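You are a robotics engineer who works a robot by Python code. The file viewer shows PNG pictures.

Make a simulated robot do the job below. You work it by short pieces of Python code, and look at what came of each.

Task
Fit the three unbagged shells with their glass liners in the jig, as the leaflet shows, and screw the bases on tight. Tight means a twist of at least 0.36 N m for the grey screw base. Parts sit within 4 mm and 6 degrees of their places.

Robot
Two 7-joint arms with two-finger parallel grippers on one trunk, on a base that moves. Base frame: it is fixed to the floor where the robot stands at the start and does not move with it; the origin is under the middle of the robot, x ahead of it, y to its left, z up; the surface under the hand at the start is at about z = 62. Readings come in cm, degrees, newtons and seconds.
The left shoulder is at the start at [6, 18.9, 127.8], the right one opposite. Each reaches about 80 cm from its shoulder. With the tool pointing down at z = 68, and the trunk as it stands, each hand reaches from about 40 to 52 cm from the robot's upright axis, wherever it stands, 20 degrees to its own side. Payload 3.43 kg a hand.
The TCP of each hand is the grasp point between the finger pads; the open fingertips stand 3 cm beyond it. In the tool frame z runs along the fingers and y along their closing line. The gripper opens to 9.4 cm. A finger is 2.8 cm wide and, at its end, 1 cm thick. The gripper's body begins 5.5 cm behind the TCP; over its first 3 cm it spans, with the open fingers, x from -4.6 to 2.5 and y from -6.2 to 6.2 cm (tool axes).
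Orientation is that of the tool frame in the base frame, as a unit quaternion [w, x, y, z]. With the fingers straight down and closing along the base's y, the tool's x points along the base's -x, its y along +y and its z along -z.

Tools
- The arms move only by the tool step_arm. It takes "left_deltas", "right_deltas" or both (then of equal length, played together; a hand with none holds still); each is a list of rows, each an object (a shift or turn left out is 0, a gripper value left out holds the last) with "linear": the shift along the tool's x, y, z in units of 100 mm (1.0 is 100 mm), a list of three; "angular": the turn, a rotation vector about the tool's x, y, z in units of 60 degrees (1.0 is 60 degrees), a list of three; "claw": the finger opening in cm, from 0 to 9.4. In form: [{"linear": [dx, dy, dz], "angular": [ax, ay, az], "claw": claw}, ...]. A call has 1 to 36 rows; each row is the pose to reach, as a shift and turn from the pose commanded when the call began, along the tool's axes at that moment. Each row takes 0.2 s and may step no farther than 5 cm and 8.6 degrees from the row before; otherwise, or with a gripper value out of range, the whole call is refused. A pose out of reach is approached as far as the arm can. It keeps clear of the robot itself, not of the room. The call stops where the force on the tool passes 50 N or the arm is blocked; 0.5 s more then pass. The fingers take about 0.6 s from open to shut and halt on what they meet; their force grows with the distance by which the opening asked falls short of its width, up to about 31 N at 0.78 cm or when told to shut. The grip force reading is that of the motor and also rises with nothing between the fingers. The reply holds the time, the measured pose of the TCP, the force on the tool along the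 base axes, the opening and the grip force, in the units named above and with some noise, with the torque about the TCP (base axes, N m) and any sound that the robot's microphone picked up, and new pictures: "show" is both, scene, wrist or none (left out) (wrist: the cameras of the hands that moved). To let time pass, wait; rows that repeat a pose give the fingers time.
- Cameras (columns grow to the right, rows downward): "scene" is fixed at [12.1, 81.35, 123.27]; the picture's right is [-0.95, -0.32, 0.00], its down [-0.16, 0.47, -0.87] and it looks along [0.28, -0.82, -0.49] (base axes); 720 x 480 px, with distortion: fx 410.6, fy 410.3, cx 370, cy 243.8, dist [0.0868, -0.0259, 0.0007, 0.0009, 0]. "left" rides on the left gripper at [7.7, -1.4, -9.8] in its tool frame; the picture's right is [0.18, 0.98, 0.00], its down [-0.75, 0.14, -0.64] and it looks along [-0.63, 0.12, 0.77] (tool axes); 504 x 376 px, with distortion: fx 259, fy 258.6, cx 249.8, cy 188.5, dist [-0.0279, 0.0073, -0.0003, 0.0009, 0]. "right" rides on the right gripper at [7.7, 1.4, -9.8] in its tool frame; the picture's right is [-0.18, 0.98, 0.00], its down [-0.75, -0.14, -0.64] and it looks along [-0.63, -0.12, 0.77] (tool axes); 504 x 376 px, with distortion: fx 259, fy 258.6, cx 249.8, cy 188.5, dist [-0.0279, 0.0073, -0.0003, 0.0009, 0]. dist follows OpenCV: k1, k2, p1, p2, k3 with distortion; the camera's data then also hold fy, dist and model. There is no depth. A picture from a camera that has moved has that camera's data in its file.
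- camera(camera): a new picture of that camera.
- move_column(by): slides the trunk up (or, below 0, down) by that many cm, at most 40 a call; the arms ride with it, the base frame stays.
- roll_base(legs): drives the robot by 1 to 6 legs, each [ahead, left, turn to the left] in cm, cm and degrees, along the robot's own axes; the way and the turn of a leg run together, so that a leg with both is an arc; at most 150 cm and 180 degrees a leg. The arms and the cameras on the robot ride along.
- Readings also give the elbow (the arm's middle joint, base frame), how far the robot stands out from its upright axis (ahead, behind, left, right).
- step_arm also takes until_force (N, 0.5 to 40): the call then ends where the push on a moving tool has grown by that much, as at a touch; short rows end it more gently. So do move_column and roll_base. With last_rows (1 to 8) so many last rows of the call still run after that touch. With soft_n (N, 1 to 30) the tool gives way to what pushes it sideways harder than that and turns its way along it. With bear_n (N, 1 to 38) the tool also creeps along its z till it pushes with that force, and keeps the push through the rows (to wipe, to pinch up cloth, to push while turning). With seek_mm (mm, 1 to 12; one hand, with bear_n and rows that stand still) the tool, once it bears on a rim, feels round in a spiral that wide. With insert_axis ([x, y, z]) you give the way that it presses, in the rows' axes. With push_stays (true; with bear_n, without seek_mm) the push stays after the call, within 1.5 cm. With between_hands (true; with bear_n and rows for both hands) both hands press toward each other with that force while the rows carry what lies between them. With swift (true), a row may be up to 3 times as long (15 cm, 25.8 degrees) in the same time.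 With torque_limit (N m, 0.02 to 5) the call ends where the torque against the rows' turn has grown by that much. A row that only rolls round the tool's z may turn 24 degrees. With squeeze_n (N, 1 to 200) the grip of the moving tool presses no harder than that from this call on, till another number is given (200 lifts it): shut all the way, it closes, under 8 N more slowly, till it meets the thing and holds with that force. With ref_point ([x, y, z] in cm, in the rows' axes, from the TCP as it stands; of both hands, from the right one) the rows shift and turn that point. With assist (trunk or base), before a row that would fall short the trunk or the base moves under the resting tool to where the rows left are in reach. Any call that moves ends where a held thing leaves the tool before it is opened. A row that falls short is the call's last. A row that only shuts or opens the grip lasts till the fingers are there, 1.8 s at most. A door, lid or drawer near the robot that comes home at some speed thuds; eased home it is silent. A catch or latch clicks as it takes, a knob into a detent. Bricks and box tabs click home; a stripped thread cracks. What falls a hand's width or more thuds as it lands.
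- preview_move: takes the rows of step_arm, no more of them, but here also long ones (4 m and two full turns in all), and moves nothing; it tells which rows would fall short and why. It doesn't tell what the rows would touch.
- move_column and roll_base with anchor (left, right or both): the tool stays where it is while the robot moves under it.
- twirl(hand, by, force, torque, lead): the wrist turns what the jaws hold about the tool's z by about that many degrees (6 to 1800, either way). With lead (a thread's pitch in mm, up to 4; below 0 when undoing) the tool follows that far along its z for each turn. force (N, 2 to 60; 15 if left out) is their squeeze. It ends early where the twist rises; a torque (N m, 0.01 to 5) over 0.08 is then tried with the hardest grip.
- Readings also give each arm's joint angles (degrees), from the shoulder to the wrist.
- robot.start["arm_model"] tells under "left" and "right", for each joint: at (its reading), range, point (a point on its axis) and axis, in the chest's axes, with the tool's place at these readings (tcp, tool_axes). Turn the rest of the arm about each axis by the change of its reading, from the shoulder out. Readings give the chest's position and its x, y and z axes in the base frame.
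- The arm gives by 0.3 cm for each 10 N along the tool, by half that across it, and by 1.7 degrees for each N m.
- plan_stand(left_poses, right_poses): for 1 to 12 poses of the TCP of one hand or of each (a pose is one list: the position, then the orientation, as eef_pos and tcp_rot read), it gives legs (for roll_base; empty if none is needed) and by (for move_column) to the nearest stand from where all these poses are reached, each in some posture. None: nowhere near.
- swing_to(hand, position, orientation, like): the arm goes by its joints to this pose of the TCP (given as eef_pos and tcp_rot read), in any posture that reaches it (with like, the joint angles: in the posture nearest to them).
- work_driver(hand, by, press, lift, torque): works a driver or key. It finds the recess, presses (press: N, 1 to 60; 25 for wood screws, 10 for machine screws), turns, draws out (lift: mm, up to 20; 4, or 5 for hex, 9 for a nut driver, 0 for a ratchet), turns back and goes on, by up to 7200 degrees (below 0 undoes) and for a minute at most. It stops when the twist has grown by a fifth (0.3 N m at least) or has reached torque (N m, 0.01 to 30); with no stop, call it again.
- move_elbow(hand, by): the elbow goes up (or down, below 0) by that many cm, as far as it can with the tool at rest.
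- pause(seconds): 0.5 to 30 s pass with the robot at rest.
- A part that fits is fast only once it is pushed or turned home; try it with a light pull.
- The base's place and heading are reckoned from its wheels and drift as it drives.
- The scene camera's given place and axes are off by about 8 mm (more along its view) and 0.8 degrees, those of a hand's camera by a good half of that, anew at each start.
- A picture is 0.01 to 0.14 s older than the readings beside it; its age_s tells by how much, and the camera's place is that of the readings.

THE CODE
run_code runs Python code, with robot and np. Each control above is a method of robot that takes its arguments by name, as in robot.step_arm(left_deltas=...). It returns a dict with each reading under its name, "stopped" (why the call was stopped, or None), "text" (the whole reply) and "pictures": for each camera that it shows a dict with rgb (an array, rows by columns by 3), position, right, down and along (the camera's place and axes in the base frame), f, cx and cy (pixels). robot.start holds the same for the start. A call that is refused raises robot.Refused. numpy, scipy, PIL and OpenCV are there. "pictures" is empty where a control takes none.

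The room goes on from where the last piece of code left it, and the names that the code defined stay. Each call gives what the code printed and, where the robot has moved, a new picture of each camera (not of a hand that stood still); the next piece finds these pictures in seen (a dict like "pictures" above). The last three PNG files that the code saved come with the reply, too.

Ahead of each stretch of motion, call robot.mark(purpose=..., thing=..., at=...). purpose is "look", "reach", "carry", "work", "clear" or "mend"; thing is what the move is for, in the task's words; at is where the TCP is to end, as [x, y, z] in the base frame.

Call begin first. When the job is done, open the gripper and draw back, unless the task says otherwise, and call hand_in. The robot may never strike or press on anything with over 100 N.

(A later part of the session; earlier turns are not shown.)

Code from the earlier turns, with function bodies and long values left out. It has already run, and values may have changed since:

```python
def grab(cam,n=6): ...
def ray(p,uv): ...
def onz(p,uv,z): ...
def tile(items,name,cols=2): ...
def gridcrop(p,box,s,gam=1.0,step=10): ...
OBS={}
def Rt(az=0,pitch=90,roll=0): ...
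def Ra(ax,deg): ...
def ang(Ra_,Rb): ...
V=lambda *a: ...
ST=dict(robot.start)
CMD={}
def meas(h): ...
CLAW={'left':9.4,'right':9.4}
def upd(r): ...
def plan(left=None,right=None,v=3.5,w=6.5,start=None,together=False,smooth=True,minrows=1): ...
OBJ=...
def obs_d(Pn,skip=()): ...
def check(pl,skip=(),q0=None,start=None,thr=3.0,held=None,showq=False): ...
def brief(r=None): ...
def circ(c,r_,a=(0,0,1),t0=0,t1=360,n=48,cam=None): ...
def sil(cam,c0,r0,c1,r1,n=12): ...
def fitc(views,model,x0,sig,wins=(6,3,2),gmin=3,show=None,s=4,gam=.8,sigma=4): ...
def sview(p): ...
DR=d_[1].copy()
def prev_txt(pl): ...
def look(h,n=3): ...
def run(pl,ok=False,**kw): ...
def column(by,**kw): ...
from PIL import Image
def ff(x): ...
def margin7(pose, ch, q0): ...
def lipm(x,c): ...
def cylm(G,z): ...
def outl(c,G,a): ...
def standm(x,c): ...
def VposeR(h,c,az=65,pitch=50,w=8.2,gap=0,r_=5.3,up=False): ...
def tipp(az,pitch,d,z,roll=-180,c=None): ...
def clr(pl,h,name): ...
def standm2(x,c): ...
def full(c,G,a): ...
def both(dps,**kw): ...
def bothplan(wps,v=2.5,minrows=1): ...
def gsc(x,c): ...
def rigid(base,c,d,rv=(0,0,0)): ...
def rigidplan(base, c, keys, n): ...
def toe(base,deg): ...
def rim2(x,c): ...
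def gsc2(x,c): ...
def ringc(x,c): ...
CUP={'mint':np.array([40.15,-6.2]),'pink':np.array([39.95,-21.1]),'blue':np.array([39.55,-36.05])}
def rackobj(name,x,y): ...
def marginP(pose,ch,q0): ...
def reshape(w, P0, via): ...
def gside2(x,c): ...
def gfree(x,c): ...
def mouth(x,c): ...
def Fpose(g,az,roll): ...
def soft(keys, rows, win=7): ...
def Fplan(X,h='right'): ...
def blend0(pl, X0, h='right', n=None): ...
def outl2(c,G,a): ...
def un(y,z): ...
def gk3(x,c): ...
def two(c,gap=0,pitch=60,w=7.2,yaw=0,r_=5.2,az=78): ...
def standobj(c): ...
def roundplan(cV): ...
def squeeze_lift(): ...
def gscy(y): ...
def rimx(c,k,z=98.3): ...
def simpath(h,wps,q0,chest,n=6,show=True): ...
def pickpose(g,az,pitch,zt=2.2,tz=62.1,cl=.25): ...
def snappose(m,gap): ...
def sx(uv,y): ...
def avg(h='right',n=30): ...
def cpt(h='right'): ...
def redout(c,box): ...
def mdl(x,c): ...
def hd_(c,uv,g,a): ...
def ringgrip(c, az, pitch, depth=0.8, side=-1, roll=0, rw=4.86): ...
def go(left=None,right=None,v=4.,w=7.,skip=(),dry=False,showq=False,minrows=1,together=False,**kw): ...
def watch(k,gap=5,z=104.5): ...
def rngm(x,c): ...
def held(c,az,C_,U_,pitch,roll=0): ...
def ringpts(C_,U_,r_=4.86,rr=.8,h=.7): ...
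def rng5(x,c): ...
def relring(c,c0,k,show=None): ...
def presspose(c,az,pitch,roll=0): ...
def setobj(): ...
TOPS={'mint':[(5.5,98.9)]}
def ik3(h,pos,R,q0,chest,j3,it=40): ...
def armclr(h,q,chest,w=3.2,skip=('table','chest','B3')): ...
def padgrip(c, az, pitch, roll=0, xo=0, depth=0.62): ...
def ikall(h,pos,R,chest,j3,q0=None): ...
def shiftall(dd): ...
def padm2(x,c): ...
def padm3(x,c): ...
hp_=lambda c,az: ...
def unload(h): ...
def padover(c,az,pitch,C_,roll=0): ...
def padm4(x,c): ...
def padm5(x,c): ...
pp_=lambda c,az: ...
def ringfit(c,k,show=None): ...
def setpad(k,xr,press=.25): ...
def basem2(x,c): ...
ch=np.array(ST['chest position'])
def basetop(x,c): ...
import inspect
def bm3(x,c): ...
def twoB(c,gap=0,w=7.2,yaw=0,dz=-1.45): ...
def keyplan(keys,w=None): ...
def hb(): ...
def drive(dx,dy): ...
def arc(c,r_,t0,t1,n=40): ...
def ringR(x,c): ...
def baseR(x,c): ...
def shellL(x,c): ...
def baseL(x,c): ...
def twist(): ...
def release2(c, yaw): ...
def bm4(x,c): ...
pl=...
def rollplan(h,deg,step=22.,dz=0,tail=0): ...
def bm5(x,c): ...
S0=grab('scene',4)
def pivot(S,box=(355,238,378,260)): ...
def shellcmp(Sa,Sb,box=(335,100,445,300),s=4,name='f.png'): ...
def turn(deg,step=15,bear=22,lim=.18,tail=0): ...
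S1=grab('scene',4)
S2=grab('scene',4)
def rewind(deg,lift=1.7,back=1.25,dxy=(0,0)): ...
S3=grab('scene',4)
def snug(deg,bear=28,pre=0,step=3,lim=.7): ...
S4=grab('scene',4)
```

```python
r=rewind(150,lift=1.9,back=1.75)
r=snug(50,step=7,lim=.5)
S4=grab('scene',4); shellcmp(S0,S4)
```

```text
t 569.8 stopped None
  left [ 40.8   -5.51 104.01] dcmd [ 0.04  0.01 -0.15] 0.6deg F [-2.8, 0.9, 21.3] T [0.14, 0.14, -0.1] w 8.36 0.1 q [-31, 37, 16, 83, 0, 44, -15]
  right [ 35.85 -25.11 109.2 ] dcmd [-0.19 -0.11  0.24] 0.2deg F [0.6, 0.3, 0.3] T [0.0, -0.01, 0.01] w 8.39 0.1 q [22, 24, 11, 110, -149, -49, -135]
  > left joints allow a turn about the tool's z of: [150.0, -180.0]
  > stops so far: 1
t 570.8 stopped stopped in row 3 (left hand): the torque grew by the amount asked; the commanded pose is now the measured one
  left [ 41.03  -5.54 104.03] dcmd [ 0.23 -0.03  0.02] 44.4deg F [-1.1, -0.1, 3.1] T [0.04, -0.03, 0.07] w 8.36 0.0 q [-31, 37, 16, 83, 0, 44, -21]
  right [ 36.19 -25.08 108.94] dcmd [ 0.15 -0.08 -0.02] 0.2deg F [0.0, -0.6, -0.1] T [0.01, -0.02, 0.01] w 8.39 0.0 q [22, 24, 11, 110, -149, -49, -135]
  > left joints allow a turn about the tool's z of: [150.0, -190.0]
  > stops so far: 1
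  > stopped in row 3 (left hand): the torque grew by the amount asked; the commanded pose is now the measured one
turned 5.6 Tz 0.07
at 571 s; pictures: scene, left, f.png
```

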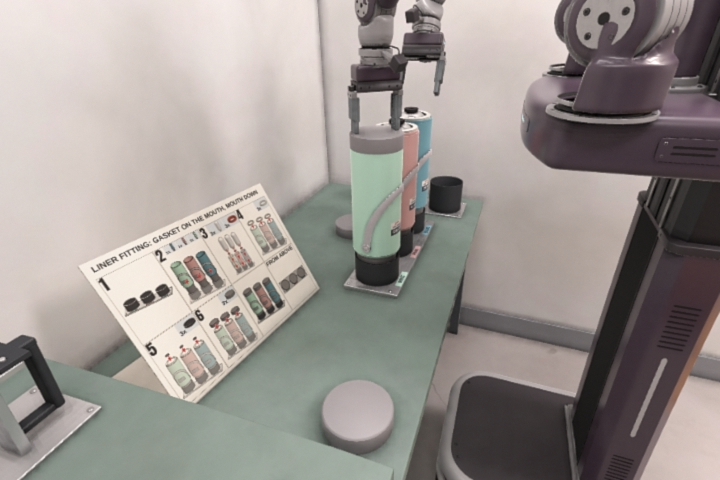

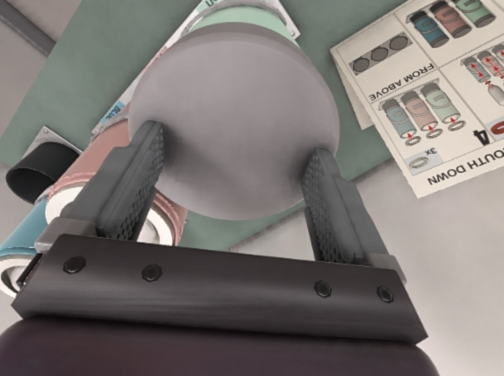

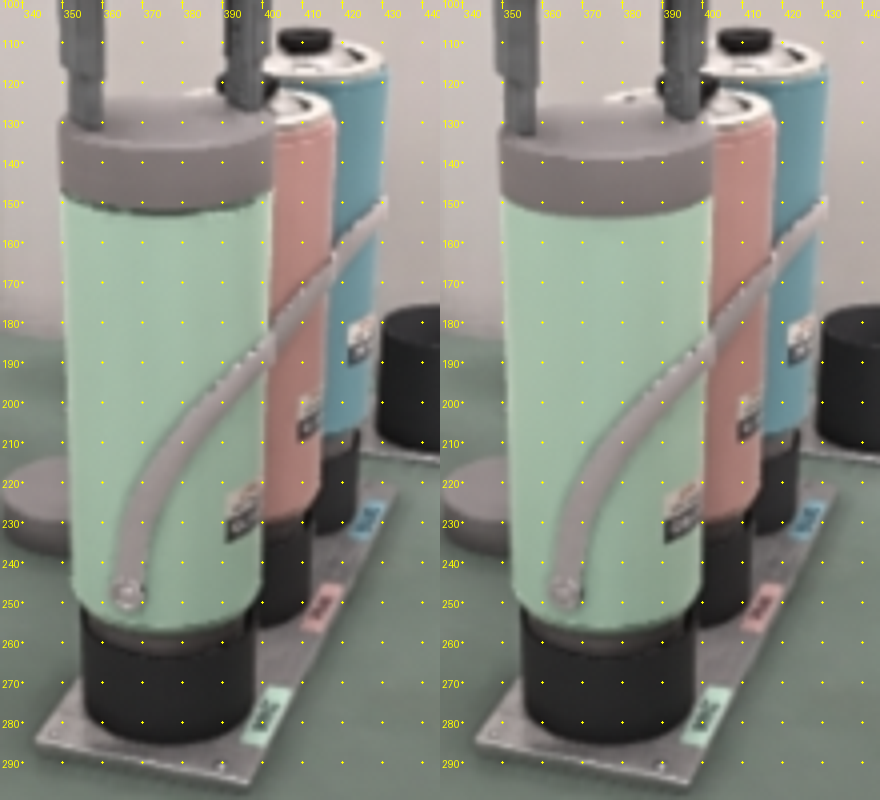

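```python
import cv2
def shift2(Sa,Sb,box):
    a=Sa['rgb'].astype(np.float32).mean(2); b=Sb['rgb'].astype(np.float32).mean(2); s=10; m=8
    A=cv2.resize(a[box[1]:box[3],box[0]:box[2]],None,fx=s,fy=s,interpolation=cv2.INTER_CUBIC); B=cv2.resize(b[box[1]-m:box[3]+m,box[0]-m:box[2]+m],None,fx=s,fy=s,interpolation=cv2.INTER_CUBIC)
    res=cv2.matchTemplate(B,A,cv2.TM_CCOEFF_NORMED); _,mx,_,loc=cv2.minMaxLoc(res); return np.array(loc)/s-m, round(mx,3)
S4=grab('scene',8)
for S in (S1,S2,S3,S4): print(shift2(S0,S,(359,236,375,254)),shift2(S0,S,(388,218,398,237)),shift2(S0,S,(347,200,358,212)))
```

```text
(array([-0.1,  0. ]), 0.967) (array([0. , 0.1]), 0.991) (array([ 0. , -0.1]), 0.999)
(array([-0.2, -0.1]), 0.933) (array([-0.2, -0.1]), 0.983) (array([-0.1,  0.1]), 0.998)
(array([-0.1,  0. ]), 0.949) (array([-0.1, -0.2]), 0.987) (array([-0.1, -0.1]), 0.996)
(array([-0.7,  0. ]), 0.824) (array([-0.4,  0.1]), 0.959) (array([-0.1, -0.1]), 0.998)
at 571 s; pictures: none, as the robot has not moved
```

```python
def snug(deg,bear=37,pre=(),step=3,lim=.7,dxy=(0,0)):
    p,R=CMD['left']; j0=ST['left_joint angles'][6]; n=int(np.ceil(deg/step))
    P_=[p+V(dxy[0],dxy[1],-z) for z in pre]; R_=[R]*len(P_); pe=P_[-1] if P_ else p
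    P_+=[pe]*n; R_+=[R@Ra('z',deg*min(1,k/n)) for k in range(1,n+1)]
    r=run({'left':(np.array(P_),np.array(R_),np.full(len(P_),CLAW['left']))},ok=True,bear_n=bear,torque_limit=lim)
    print('turned %.1f Tz %s'%(j0-ST['left_joint angles'][6],ST['left_torque'][2])); return r
r=snug(10,pre=(.1,.5,.9,1.2,1.3,1.3),step=2,lim=.48,dxy=(-.2,0))
S5=grab('scene',8); shellcmp(S0,S5); print(shift2(S0,S5,(359,236,375,254)),shift2(S0,S5,(388,218,398,237)),shift2(S0,S5,(347,200,358,212)))
```

```text
t 573.3 stopped stopped in row 9 (left hand): the torque grew by the amount asked; the commanded pose is now the measured one
  left [ 41.2   -5.9  104.06] dcmd [ 0.37 -0.36  1.33] 7.6deg F [0.1, -0.6, 2.6] T [0.0, -0.11, 0.08] w 8.35 0.0 q [-31, 37, 16, 82, 0, 44, -23]
  right [ 36.17 -25.08 108.97] dcmd [ 0.13 -0.08  0.01] 0.2deg F [-0.6, -0.4, -0.2] T [0.01, -0.01, -0.01] w 8.39 0.1 q [22, 24, 11, 110, -149, -49, -135]
  > left joints allow a turn about the tool's z of: [150.0, -190.0]
  > stops so far: 1
  > stopped in row 9 (left hand): the torque grew by the amount asked; the commanded pose is now the measured one
turned 2.1 Tz 0.08
(array([-1.4, -0.7]), 0.814) (array([-1.1,  0.3]), 0.976) (array([0. , 0.1]), 0.998)
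at 573 s; pictures: scene, f.png
```

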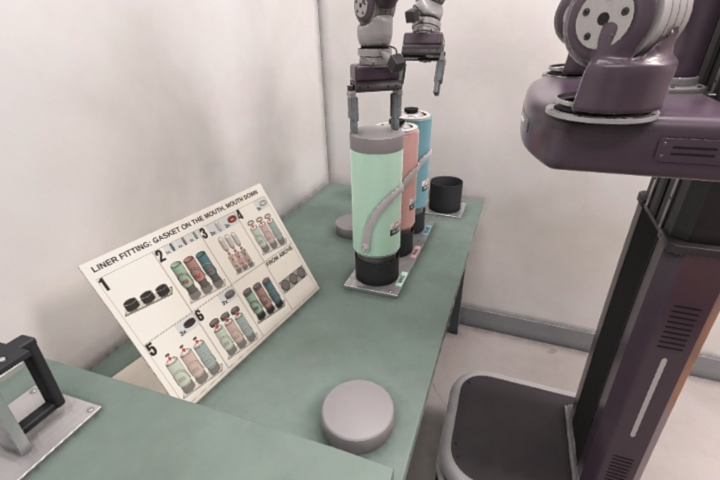

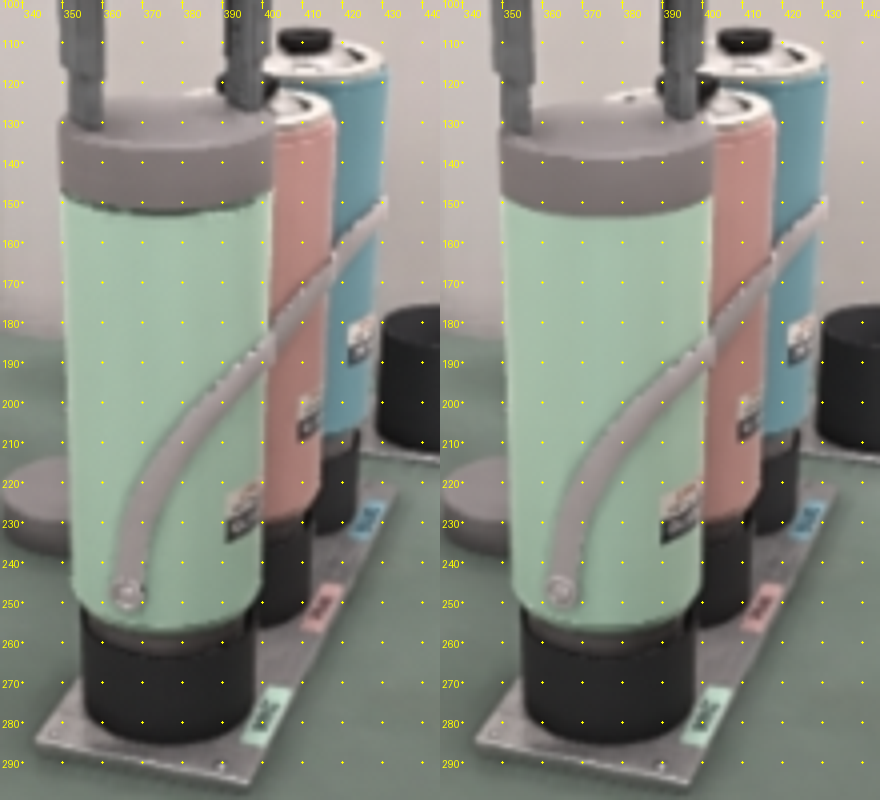

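```python
tile([gridcrop(S,(348,225,404,262),13,step=5) for S in(S0,S5)],'f.png',1)
print(DR)
sv=sview(S5)
def shS(x,c): return sil(c,V(x[0],x[1],74.5),x[2],V(x[0],x[1],79),x[2],8)
xs=fitc([sv],lambda x,c:[sil(c,V(x[0],x[1],74.0),x[2],V(x[0],x[1],96),x[2]+.1,24)[i] for i in(0,1)],np.r_[CUP['mint'],5.85],np.array([1,.05,.2]),wins=(4,2,1.5),show='f2.png')
```

```text
[-0.03  0.5  -0.04]
fit [39.89 -5.49  5.9 ] n 47 med 0.00 px
at 573 s; pictures: f.png, f2.png
```

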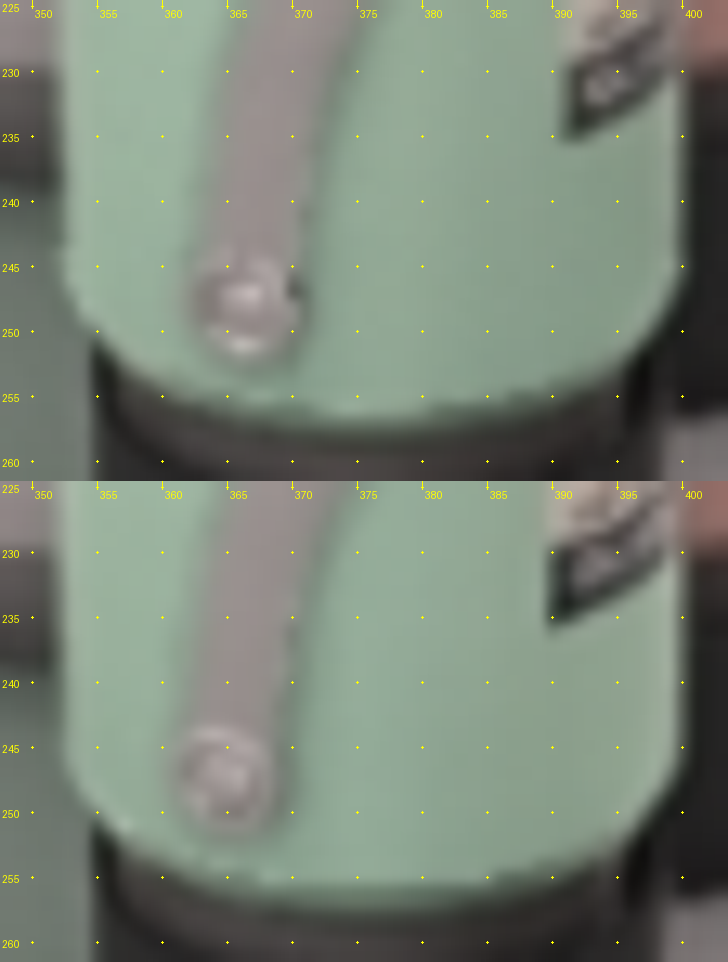

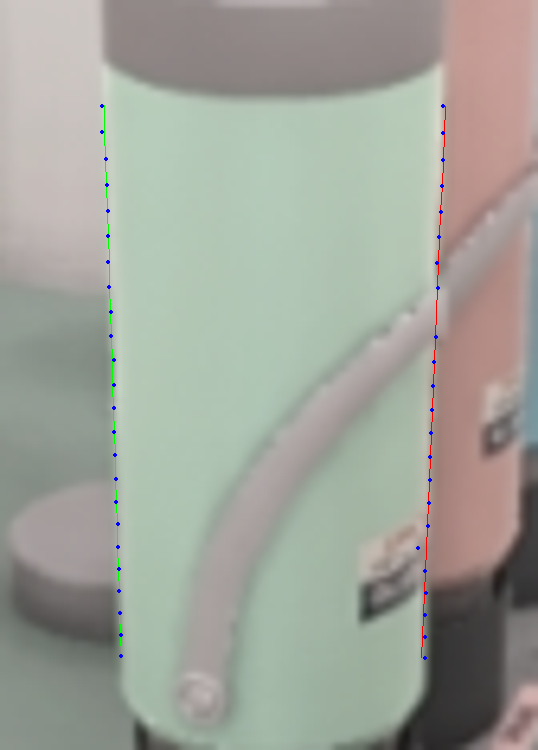

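```python
def cylhit(c,uv,ctr,r_):
    d=ray(c,uv)[0]; o=c['position']; f=o[:2]-ctr; a=d[:2]@d[:2]; b=2*f@d[:2]; t=(-b-np.sqrt(b*b-4*a*(f@f-r_*r_)))/(2*a); X=o+t*d; return X,np.degrees(np.arctan2(X[0]-ctr[0],X[1]-ctr[1]))
for uv in((366.3,247.7),(364.7,247.3)):
    print([ (r_,np.round(cylhit(sv,uv,xs[:2],r_)[1],1)) for r_ in(6.3,6.6,6.9)], cylhit(sv,uv,xs[:2],6.6)[0])
for uv in((390.8,235),(389.6,235.7)): print(cylhit(sv,uv,xs[:2],5.92))
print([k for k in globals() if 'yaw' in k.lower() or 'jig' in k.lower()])
```

```text
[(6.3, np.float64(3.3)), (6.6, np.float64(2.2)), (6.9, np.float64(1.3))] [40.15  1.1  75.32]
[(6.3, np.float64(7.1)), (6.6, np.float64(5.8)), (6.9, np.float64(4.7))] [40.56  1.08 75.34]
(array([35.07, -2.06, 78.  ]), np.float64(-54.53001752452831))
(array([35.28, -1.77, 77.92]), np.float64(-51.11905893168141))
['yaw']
at 573 s; pictures: none, as the robot has not moved
```

```python
cl=look('left',3); x=fitc([cl],bm5,V(40.7,-5.5,101.0),np.array([.5,.5,.1]),wins=(7,3,1.5),show='f.png'); print(x-meas('left')[0], ang(meas('left')[1],Rt(0,90,0)), meas('left')[1][:,2])
```

```text
fit [ 40.67  -5.75 100.93] n 57 med 0.09 px
[-0.53  0.15 -3.13] 54.35969137955689 [-0.  0. -1.]
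at 573 s; pictures: f.png
```

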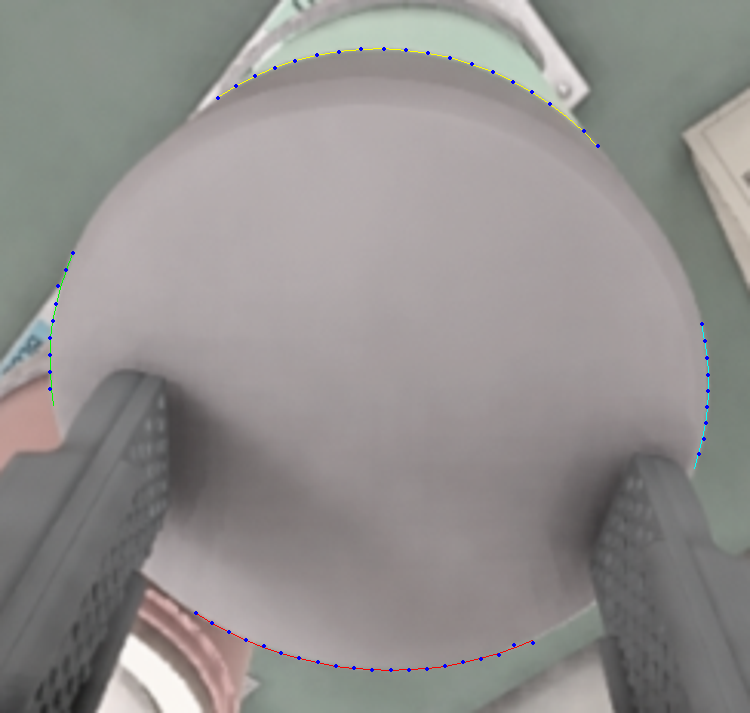

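```python
p,R=CMD['left']; j0=ST['left_joint angles'][6]
P_=[p+V(-.1,0,.3),p+V(-.45,.15,.3),p+V(-.45,.15,0),p+V(-.45,.15,-.25),p+V(-.45,.15,-.25)]; R_=[R]*5
for a in(-2,-4,-6,-8): P_.append(P_[-1]); R_.append(R@Ra('z',a))
r=run({'left':(np.array(P_),np.array(R_),np.full(len(P_),8.4))},ok=True); print(j0-ST['left_joint angles'][6])
S6=grab('scene',8); shellcmp(S0,S6); print(shift2(S0,S6,(359,236,375,254)),shift2(S0,S6,(388,218,398,237)),shift2(S0,S6,(347,200,358,212)))
```

```text
t 575.6 stopped None
  left [ 40.72  -5.62 104.09] dcmd [-0.03  0.13  0.28] 0.7deg F [-0.7, -0.2, 9.7] T [-0.01, 0.09, -0.24] w 8.36 0.0 q [-31, 36, 17, 83, 0, 44, -16]
  right [ 36.06 -24.97 109.02] dcmd [0.02 0.03 0.06] 0.2deg F [0.0, -0.7, 0.3] T [0.0, 0.01, -0.01] w 8.39 0.1 q [22, 24, 11, 110, -149, -49, -135]
  > left joints allow a turn about the tool's z of: [150.0, -180.0]
  > stops so far: 1
-7.300000000000001
(array([ 1.3, -0.2]), 0.873) (array([ 0.9, -0.8]), 0.99) (array([ 0.1, -0.2]), 0.998)
at 576 s; pictures: scene, left, f.png
```

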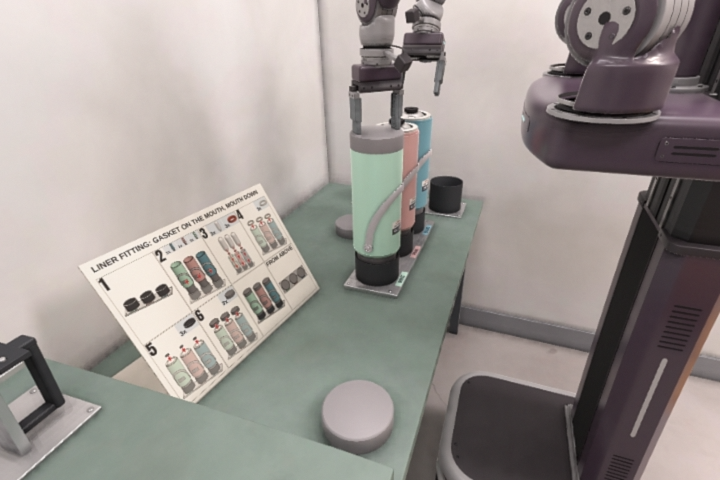

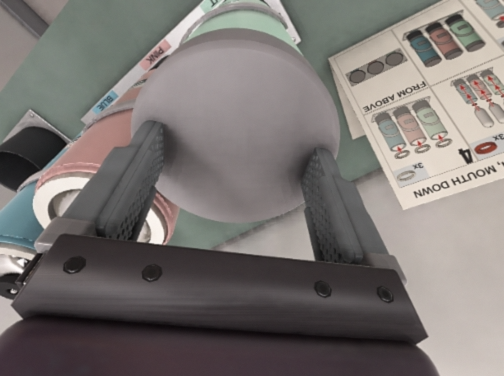

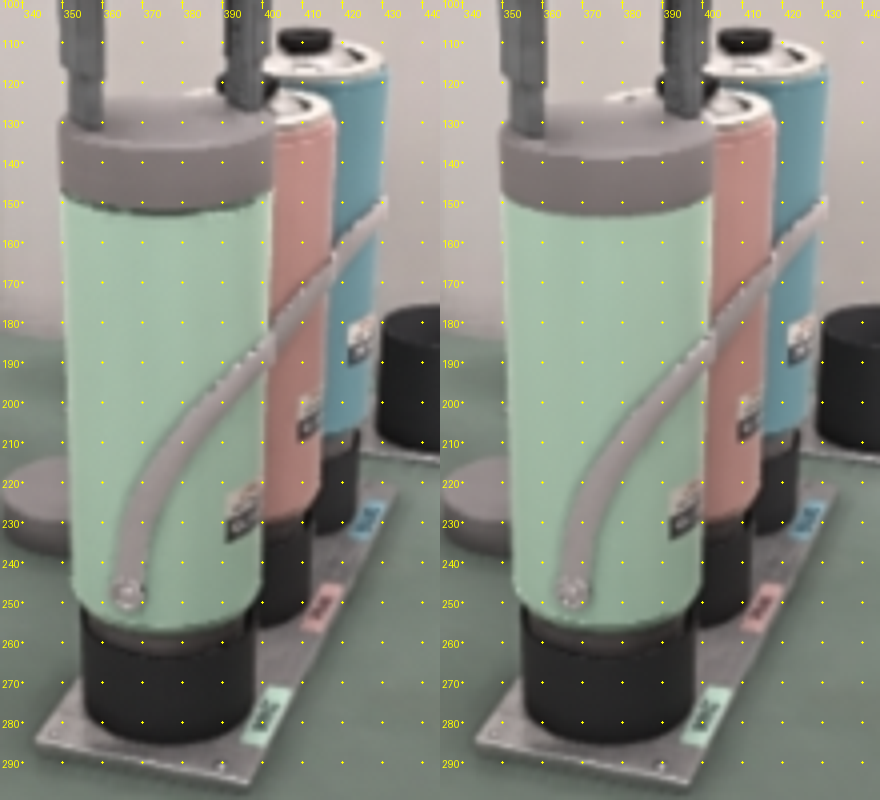

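```python
p,R=CMD['left']; j0=ST['left_joint angles'][6]
P_=[p+V(.1,0,-.4),p+V(.2,0,-.8),p+V(.25,0,-1.1),p+V(.25,0,-1.1)]; R_=[R@Ra('z',.5)]*4
for a in(1.5,2.5,3.3): P_.append(P_[-1]); R_.append(R@Ra('z',a))
r=run({'left':(np.array(P_),np.array(R_),np.full(len(P_),8.4))},ok=True,bear_n=37); print(j0-ST['left_joint angles'][6])
S7=grab('scene',8); print(shift2(S0,S7,(359,236,375,254)),shift2(S0,S7,(388,218,398,237)),shift2(S0,S7,(347,200,358,212)))
```

```text
t 577.2 stopped None
  left [ 40.76  -5.71 104.04] dcmd [-0.21 -0.09  1.05] 1.4deg F [-4.2, 1.7, 37.1] T [0.17, 0.36, 0.47] w 8.36 0.0 q [-31, 37, 17, 82, 0, 44, -18]
  right [ 35.71 -24.89 109.07] dcmd [-0.33  0.11  0.11] 0.1deg F [-0.2, 0.5, -0.4] T [0.0, 0.01, 0.02] w 8.39 0.0 q [22, 24, 11, 110, -149, -49, -135]
  > left joints allow a turn about the tool's z of: [150.0, -190.0]
  > stops so far: 1
2.1999999999999993
(array([ 0.6, -0.3]), 0.824) (array([ 0.3, -0.6]), 0.949) (array([-0.1, -0.1]), 0.998)
at 577 s; pictures: scene
```

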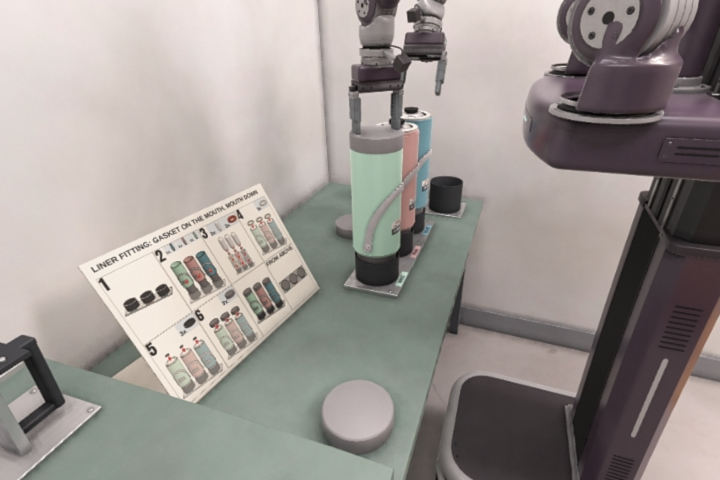

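```python
p,R=CMD['left']; j0=ST['left_joint angles'][6]
r=run({'left':(np.array([p,p]),np.array([R@Ra('z',.8),R@Ra('z',1.6)]),np.full(2,8.4))},ok=True,bear_n=38); print(j0-ST['left_joint angles'][6])
S8=grab('scene',8); print(shift2(S0,S8,(359,236,375,254)),shift2(S0,S8,(388,218,398,237)),shift2(S0,S8,(347,200,358,212)))
```

```text
t 577.9 stopped None
  left [ 40.78  -5.69 104.04] dcmd [0.02 0.02 0.  ] 0.2deg F [-4.2, 2.9, 39.0] T [0.15, 0.41, 0.48] w 8.36 0.6 q [-31, 37, 17, 82, 0, 44, -19]
  right [ 35.69 -24.87 109.1 ] dcmd [-0.35  0.13  0.14] 0.1deg F [-0.1, -0.4, -0.8] T [0.03, 0.01, -0.01] w 8.39 0.1 q [22, 24, 11, 110, -149, -49, -135]
  > left joints allow a turn about the tool's z of: [150.0, -190.0]
  > stops so far: 1
1.5
(array([ 0.2, -0.3]), 0.834) (array([ 0.1, -0.5]), 0.989) (array([-0.1,  0.2]), 0.997)
at 578 s; pictures: scene
```

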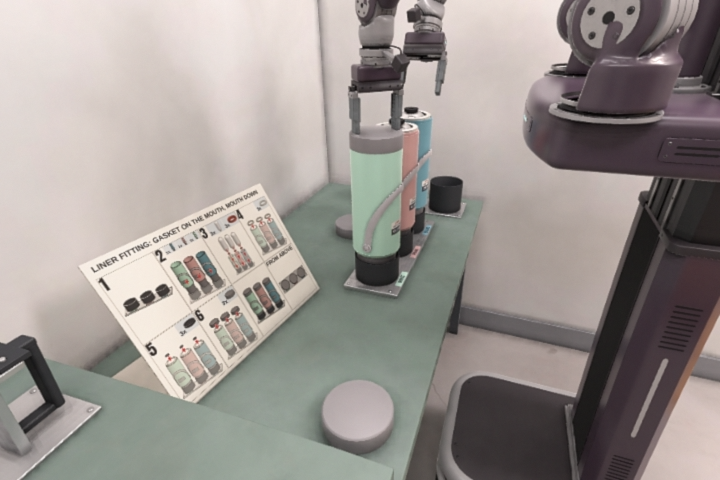

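```python
r=upd(robot.pause(seconds=0.6)); brief()
```

```text
t 578.5 stopped None
  left [ 40.78  -5.68 104.04] dcmd [0.   0.01 0.  ] 0.5deg F [-5.3, 2.4, 38.1] T [0.23, 0.4, 0.23] w 8.36 0.2 q [-31, 37, 17, 82, 0, 44, -20]
  right [ 35.69 -24.87 109.1 ] dcmd [-0.35  0.13  0.14] 0.1deg F [0.7, 0.2, -0.2] T [0.0, -0.03, 0.0] w 8.39 0.1 q [22, 24, 11, 110, -149, -49, -135]
  > left_mean force: [-4.83, 2.25, 38.79]
  > right_mean force: [-0.18, 0.05, 0.26]
  > stops so far: 1
at 579 s; pictures: scene
```

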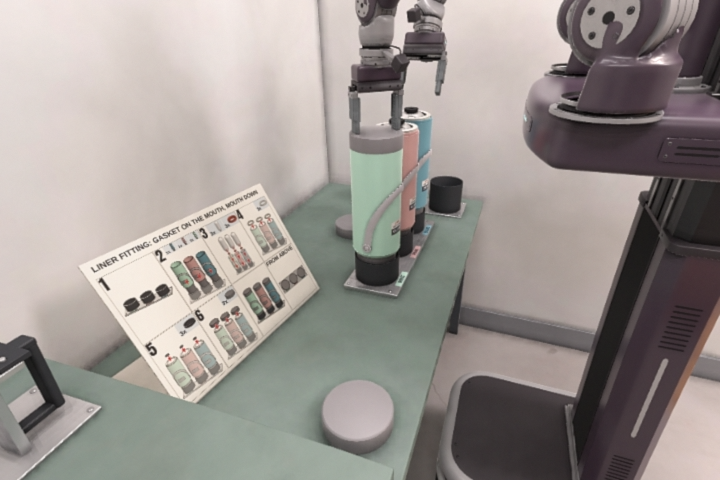

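```python
TOPS['mint']=[(6.05,101.1)]; setobj(); OBJ.pop('B1',None)
print(OBJ['B2'], {k:(v if len(str(v))<200 else '...') for k,v in OBS.items()} if isinstance(OBS,dict) and False else '')
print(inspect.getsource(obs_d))
ch=np.array(ST['chest position']); print(ch,ST['robot x, y, heading'])
unload('left')
pl=plan(left=[(CMD['left'][0]+V(0,0,4),CMD['left'][1],8.4),(V(41,2,109.5),Rt(-70,90,0),7.6),(V(41,ch[1]+21,109.5),Rt(-90,90,0),7.2)],right=[(V(36,-25,109.5),Rt(90,65,-180),8.4),(V(37,-22,109.5),Rt(90,65,-180),8),(V(41,ch[1]-9,109.5),Rt(90,65,-180),7.2)],v=3.8,w=8,together=True)
q=check(pl,showq=3,skip=('mintJ',)); print(prev_txt(pl))
```

```text
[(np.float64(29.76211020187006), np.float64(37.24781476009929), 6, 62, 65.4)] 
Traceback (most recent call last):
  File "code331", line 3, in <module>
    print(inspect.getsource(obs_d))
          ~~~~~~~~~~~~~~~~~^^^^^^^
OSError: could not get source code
at 579 s; pictures: none, as the robot has not moved
```

```python
ch=np.array(ST['chest position']); print(ch,ST['robot x, y, heading'])
unload('left')
pl=plan(left=[(CMD['left'][0]+V(0,0,4),CMD['left'][1],8.4),(V(41,2,109.5),Rt(-70,90,0),7.6),(V(41,ch[1]+21,109.5),Rt(-90,90,0),7.2)],right=[(V(36,-25,109.5),Rt(90,65,-180),8.4),(V(37,-22,109.5),Rt(90,65,-180),8),(V(41,ch[1]-9,109.5),Rt(90,65,-180),7.2)],v=3.8,w=8,together=True)
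q=check(pl,showq=3,skip=('mintJ',)); print(prev_txt(pl)); print(pl['left'][0].round(1))
```

```text
[ -4.48  -0.68 122.28] [-3.8, -0.54, 0.2]
left 0 [ 41.  -6. 104.] [-31.  39.  16.  81.   0.  44. -20.] 0.0 0.0
right 0 [ 36. -25. 109.] [  22.   25.   10.  109. -149.  -50. -135.] 0.0 0.0
left 3 [ 41.  -2. 109.] [-27.  31.  14.  87.  -0.  48. -35.] 0.0 0.0
right 3 [ 37. -24. 110.] [  20.   25.   10.  109. -149.  -50. -133.] 0.0 0.0
left 6 [ 41.   7. 110.] [-16.  25.  14.  95.  -0.  45. -62.] 0.0 0.0
right 6 [ 38. -19. 110.] [  13.   25.   10.  109. -146.  -48. -129.] 0.0 0.0
left 9 [ 41.  16. 110.] [ -3.  23.  15.  99.  -0.  43. -85.] 0.0 0.0
right 9 [ 40. -13. 110.] [   3.   27.    9.  106. -144.  -46. -121.] 0.0 0.0
left 11 [ 41.  20. 110.] [  3.  23.  14. 100.  -0.  43. -93.] 0.0 0.0
right 11 [ 41. -10. 110.] [  -1.   29.    8.  104. -143.  -45. -117.] 0.0 0.0
rows 12 ikerr {'left': [0.0, 0.0], 'right': [0.0, 0.0]} near {}
every row is in reach
[[ 40.8  -5.7 103.6]
 [ 40.8  -5.7 106.3]
 [ 40.8  -4.5 107.8]
 [ 40.9  -1.6 109. ]
 [ 41.    1.6 109.5]
 [ 41.    4.4 109.5]
 [ 41.    7.2 109.5]
 [ 41.   10.1 109.5]
 [ 41.   13.2 109.5]
 [ 41.   16.3 109.5]
 [ 41.   19.2 109.5]
 [ 41.   20.3 109.5]]
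at 579 s; pictures: scene
```

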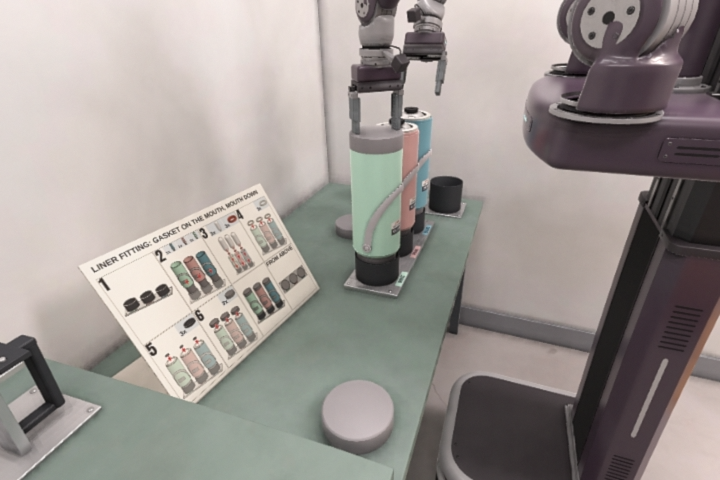

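```python
robot.mark(purpose='clear',thing='first grey screw base',at=[41,20.3,109.5])
r=run(pl)
robot.mark(purpose='reach',thing='second grey screw base',at=[29.8,44.3,67.0])
r=drive(-11.0,24.2)
cl=look('left',3); cr=look('right',3); S9=grab('scene',8)
print(shift2(S0,S9,(359,236,375,254)),shift2(S0,S9,(388,218,398,237)),shift2(S0,S9,(347,200,358,212)))
tile([Image.fromarray(c['rgb']).resize((756,564),Image.BICUBIC) for c in (cl,cr)],'h.png')
```

```text
t 582.3 stopped None
  left [ 41.36  20.44 109.22] dcmd [ 0.36  0.12 -0.28] 0.8deg F [0.5, 0.3, -0.8] T [-0.03, 0.02, 0.01] w 7.21 0.1 q [3, 20, 20, 97, 0, 43, -94]
  right [ 41.1   -9.82 109.34] dcmd [ 0.1  -0.14 -0.16] 0.4deg F [0.2, 0.2, -0.5] T [-0.04, 0.02, -0.01] w 7.2 0.1 q [-2, 27, 10, 105, -143, -44, -116]
  > left joints allow a turn about the tool's z of: [70.0, -260.0]
  > right joints allow a turn about the tool's z of: [290.0, -50.0]
  > stops so far: 1
t 584.6 stopped None
  left [ 30.22  45.16 109.35] dcmd [0. 0. 0.] 0.0deg F [0.2, 0.0, -0.2] T [-0.02, -0.02, -0.02] w 7.21 0.2 q [3, 20, 20, 97, 0, 43, -94]
  right [ 29.79  14.92 109.35] dcmd [0. 0. 0.] 0.0deg F [-0.4, 0.0, 0.9] T [-0.01, 0.04, 0.01] w 7.2 0.0 q [-2, 27, 10, 105, -143, -44, -116]
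  > stops so far: 1
[-15.15, 23.77, -0.0] [-15.27, 23.9, 122.31]
(array([ 0.1, -0.3]), 0.752) (array([ 0. , -0.2]), 0.948) (array([0.2, 7.4]), 0.864)
at 585 s; pictures: scene, right, left, h.png
```

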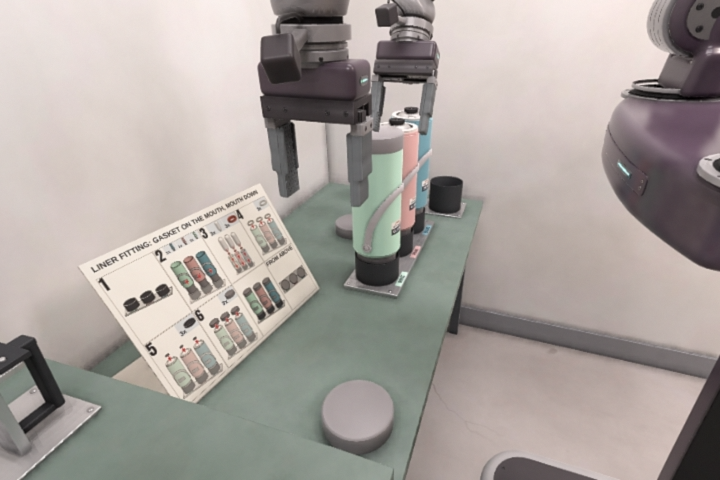

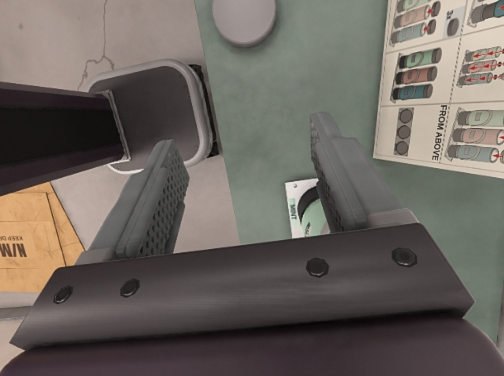

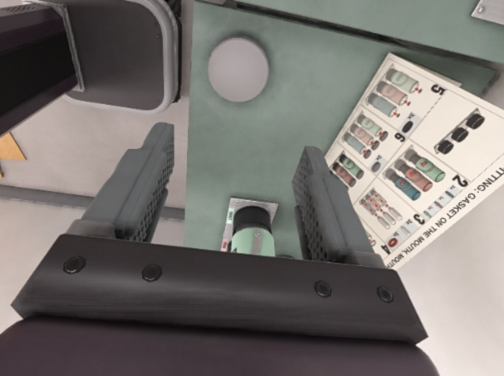

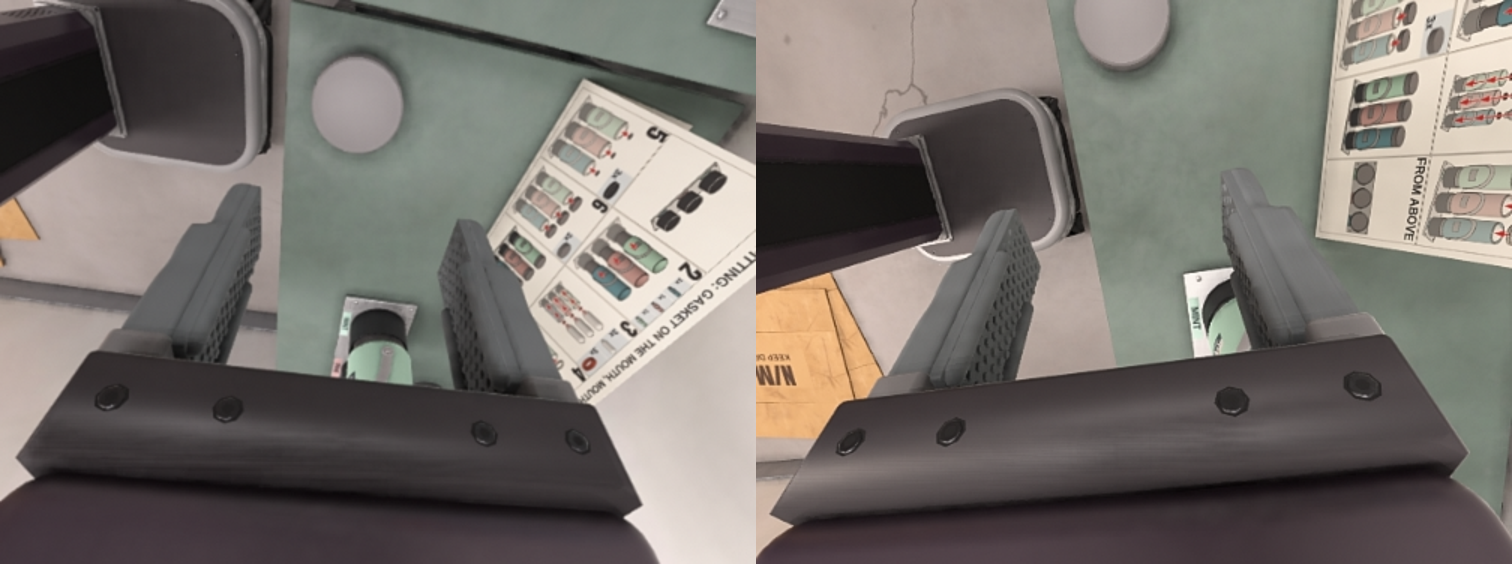

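```python
x=fitc([cl],lambda x,c:[circ(V(x[0],x[1],65.3),5.9,cam=c,t0=70,t1=290,n=50)],np.array([29.8,37.3]),np.array([1,1.]),wins=(6,3,1.5),show='f.png')
x2=fitc([cr],lambda x,c:[circ(V(x[0],x[1],62.0),6.04,cam=c,t0=-60,t1=60,n=30)],x.copy(),np.array([1,1.]),wins=(3,1.5))
gridcrop(cl,(190,0,400,70),6).save('g.png')
for uv in((240,1),(280,11),(330,23),(380,35)): print(uv,onz(cl,uv,71.6).round(1),onz(cl,(uv[0],uv[1]+8),62).round(1))
```

```text
fit [29.85 38.16] n 50 med 0.02 px
fit [30.03 38.52] n 24 med 0.28 px
(240, 1) [28.7 50.2 71.6] [28.7 48.3 62. ]
(280, 11) [34.9 49.9 71.6] [36.3 48.  62. ]
(330, 23) [43.1 49.7 71.6] [46.3 47.8 62. ]
(380, 35) [51.6 49.6 71.6] [56.8 47.5 62. ]
at 585 s; pictures: f.png, g.png
```

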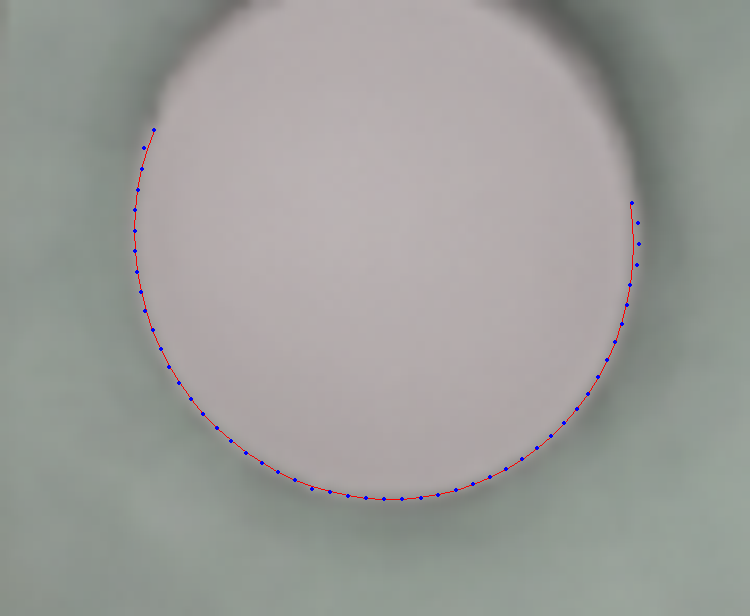

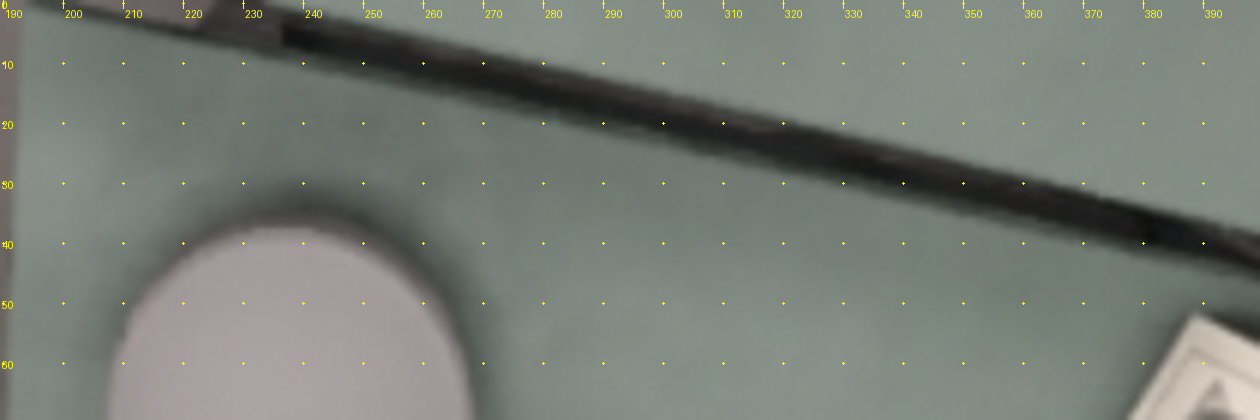

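```python
shiftall(V(0.05,.9,0)); B2c=V(29.87,38.2,65.4); OBJ['B2']=[(B2c[0],B2c[1],6,62,65.4)]
cT=V(29.9,24.5,65.4)
def lp(c,gap,pitch,dz=-1.5):
    return two(np.array(c,float)+V(0,0,dz),gap,pitch,7.2,0,6.03,90)['left']
robot.mark(purpose='reach',thing='second grey screw base',at=[float(v) for v in lp(B2c,.8,90)[0]])
column(-5)
pl=plan(left=[lp(B2c+V(0,0,8),.9,90),lp(B2c+V(0,0,2.6),.9,90)],right=[twoB(cT+V(0,0,8),1.2)['right'],twoB(cT+V(0,0,2.6),1.0)['right']],v=3.6,together=True)
q=check(pl,showq=4); print(prev_txt(pl))
```

```text
t 585.9 stopped None
  left [ 30.03  45.04 104.3 ] dcmd [0. 0. 0.] 0.0deg F [0.4, -0.1, 0.1] T [-0.02, -0.01, 0.02] w 7.21 0.1 q [3, 20, 20, 97, 0, 43, -94]
  right [ 29.83  14.76 104.48] dcmd [0. 0. 0.] 0.0deg F [-0.4, 0.0, 0.9] T [0.02, 0.03, 0.0] w 7.2 0.0 q [-2, 27, 10, 104, -143, -44, -116]
  > stops so far: 1
left 0 [ 30.  45. 103.] [  3.  21.  20.  97.  -0.  41. -94.] 0.0 0.0
right 0 [ 30.  15. 103.] [  -1.   28.   11.  104. -142.  -42. -118.] 0.0 0.0
left 4 [30. 45. 90.] [  3.  36.  28.  92.  -0.  24. -93.] 0.0 0.0
right 4 [30. 15. 90.] [  -2.   44.   21.   96. -125.  -31. -139.] 0.0 0.0
left 8 [30. 45. 77.] [  3.  58.  30.  78.  -0.  14. -93.] 0.0 0.0
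right 8 [30. 16. 76.] [  -3.   65.   26.   77. -112.  -27. -153.] 0.0 0.0
left 11 [30. 45. 69.] [  3.  73.  29.  66.  -0.  12. -93.] 0.0 0.0
right 11 [30. 16. 69.] [  -3.   80.   24.   64. -111.  -27. -153.] 0.0 0.0
rows 12 ikerr {'left': [0.0, 0.0], 'right': [0.0, 0.0]} near {('left', 'hand', 'table2'): (1.4, 9), ('left', 'hand', 'B2'): (1.6, 11)}
every row is in reach
at 586 s; pictures: scene, right, left
```

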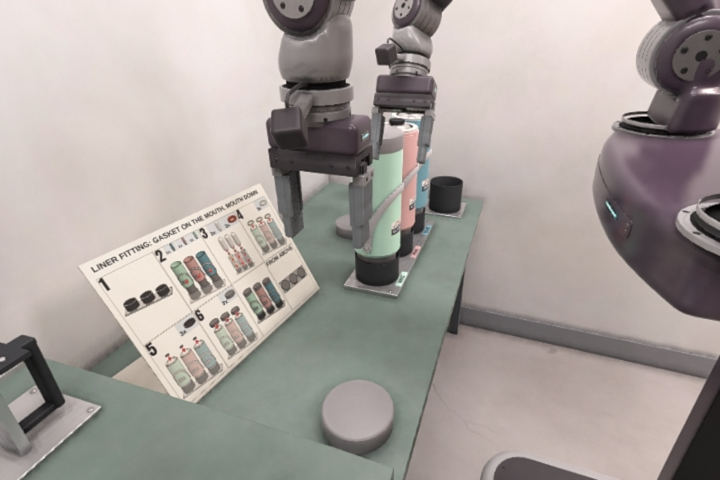

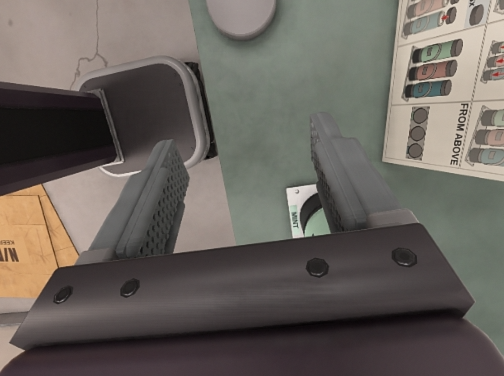

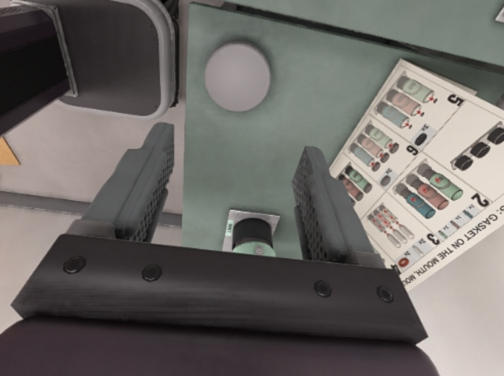

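```python
r=run(pl)
cl=look('left',3)
x=fitc([cl],lambda x,c:[circ(V(x[0],x[1],65.4),5.8,cam=c,t0=130,t1=230,n=30),circ(V(x[0],x[1],62.0),6.04,cam=c,t0=-50,t1=50,n=30)],B2c[:2].copy(),np.array([1,1.]),wins=(7,3,1.5),show='f.png')
```

```text
t 589.4 stopped None
  left [29.99 45.24 69.43] dcmd [ 0.12 -0.06 -0.04] 0.4deg F [0.3, -0.6, -0.2] T [0.03, 0.0, 0.0] w 7.21 0.0 q [4, 72, 30, 66, -1, 12, -93]
  right [29.96 16.41 68.43] dcmd [ 0.06  0.23 -0.22] 0.3deg F [0.2, 0.1, -0.7] T [0.0, -0.03, 0.01] w 7.2 0.1 q [-4, 79, 26, 62, -111, -27, -152]
  > left joints allow a turn about the tool's z of: [80.0, -260.0]
  > right joints allow a turn about the tool's z of: [330.0, -50.0]
  > stops so far: 1
fit [30.06 38.25] n 26 med 0.41 px
at 589 s; pictures: scene, right, left, f.png
```

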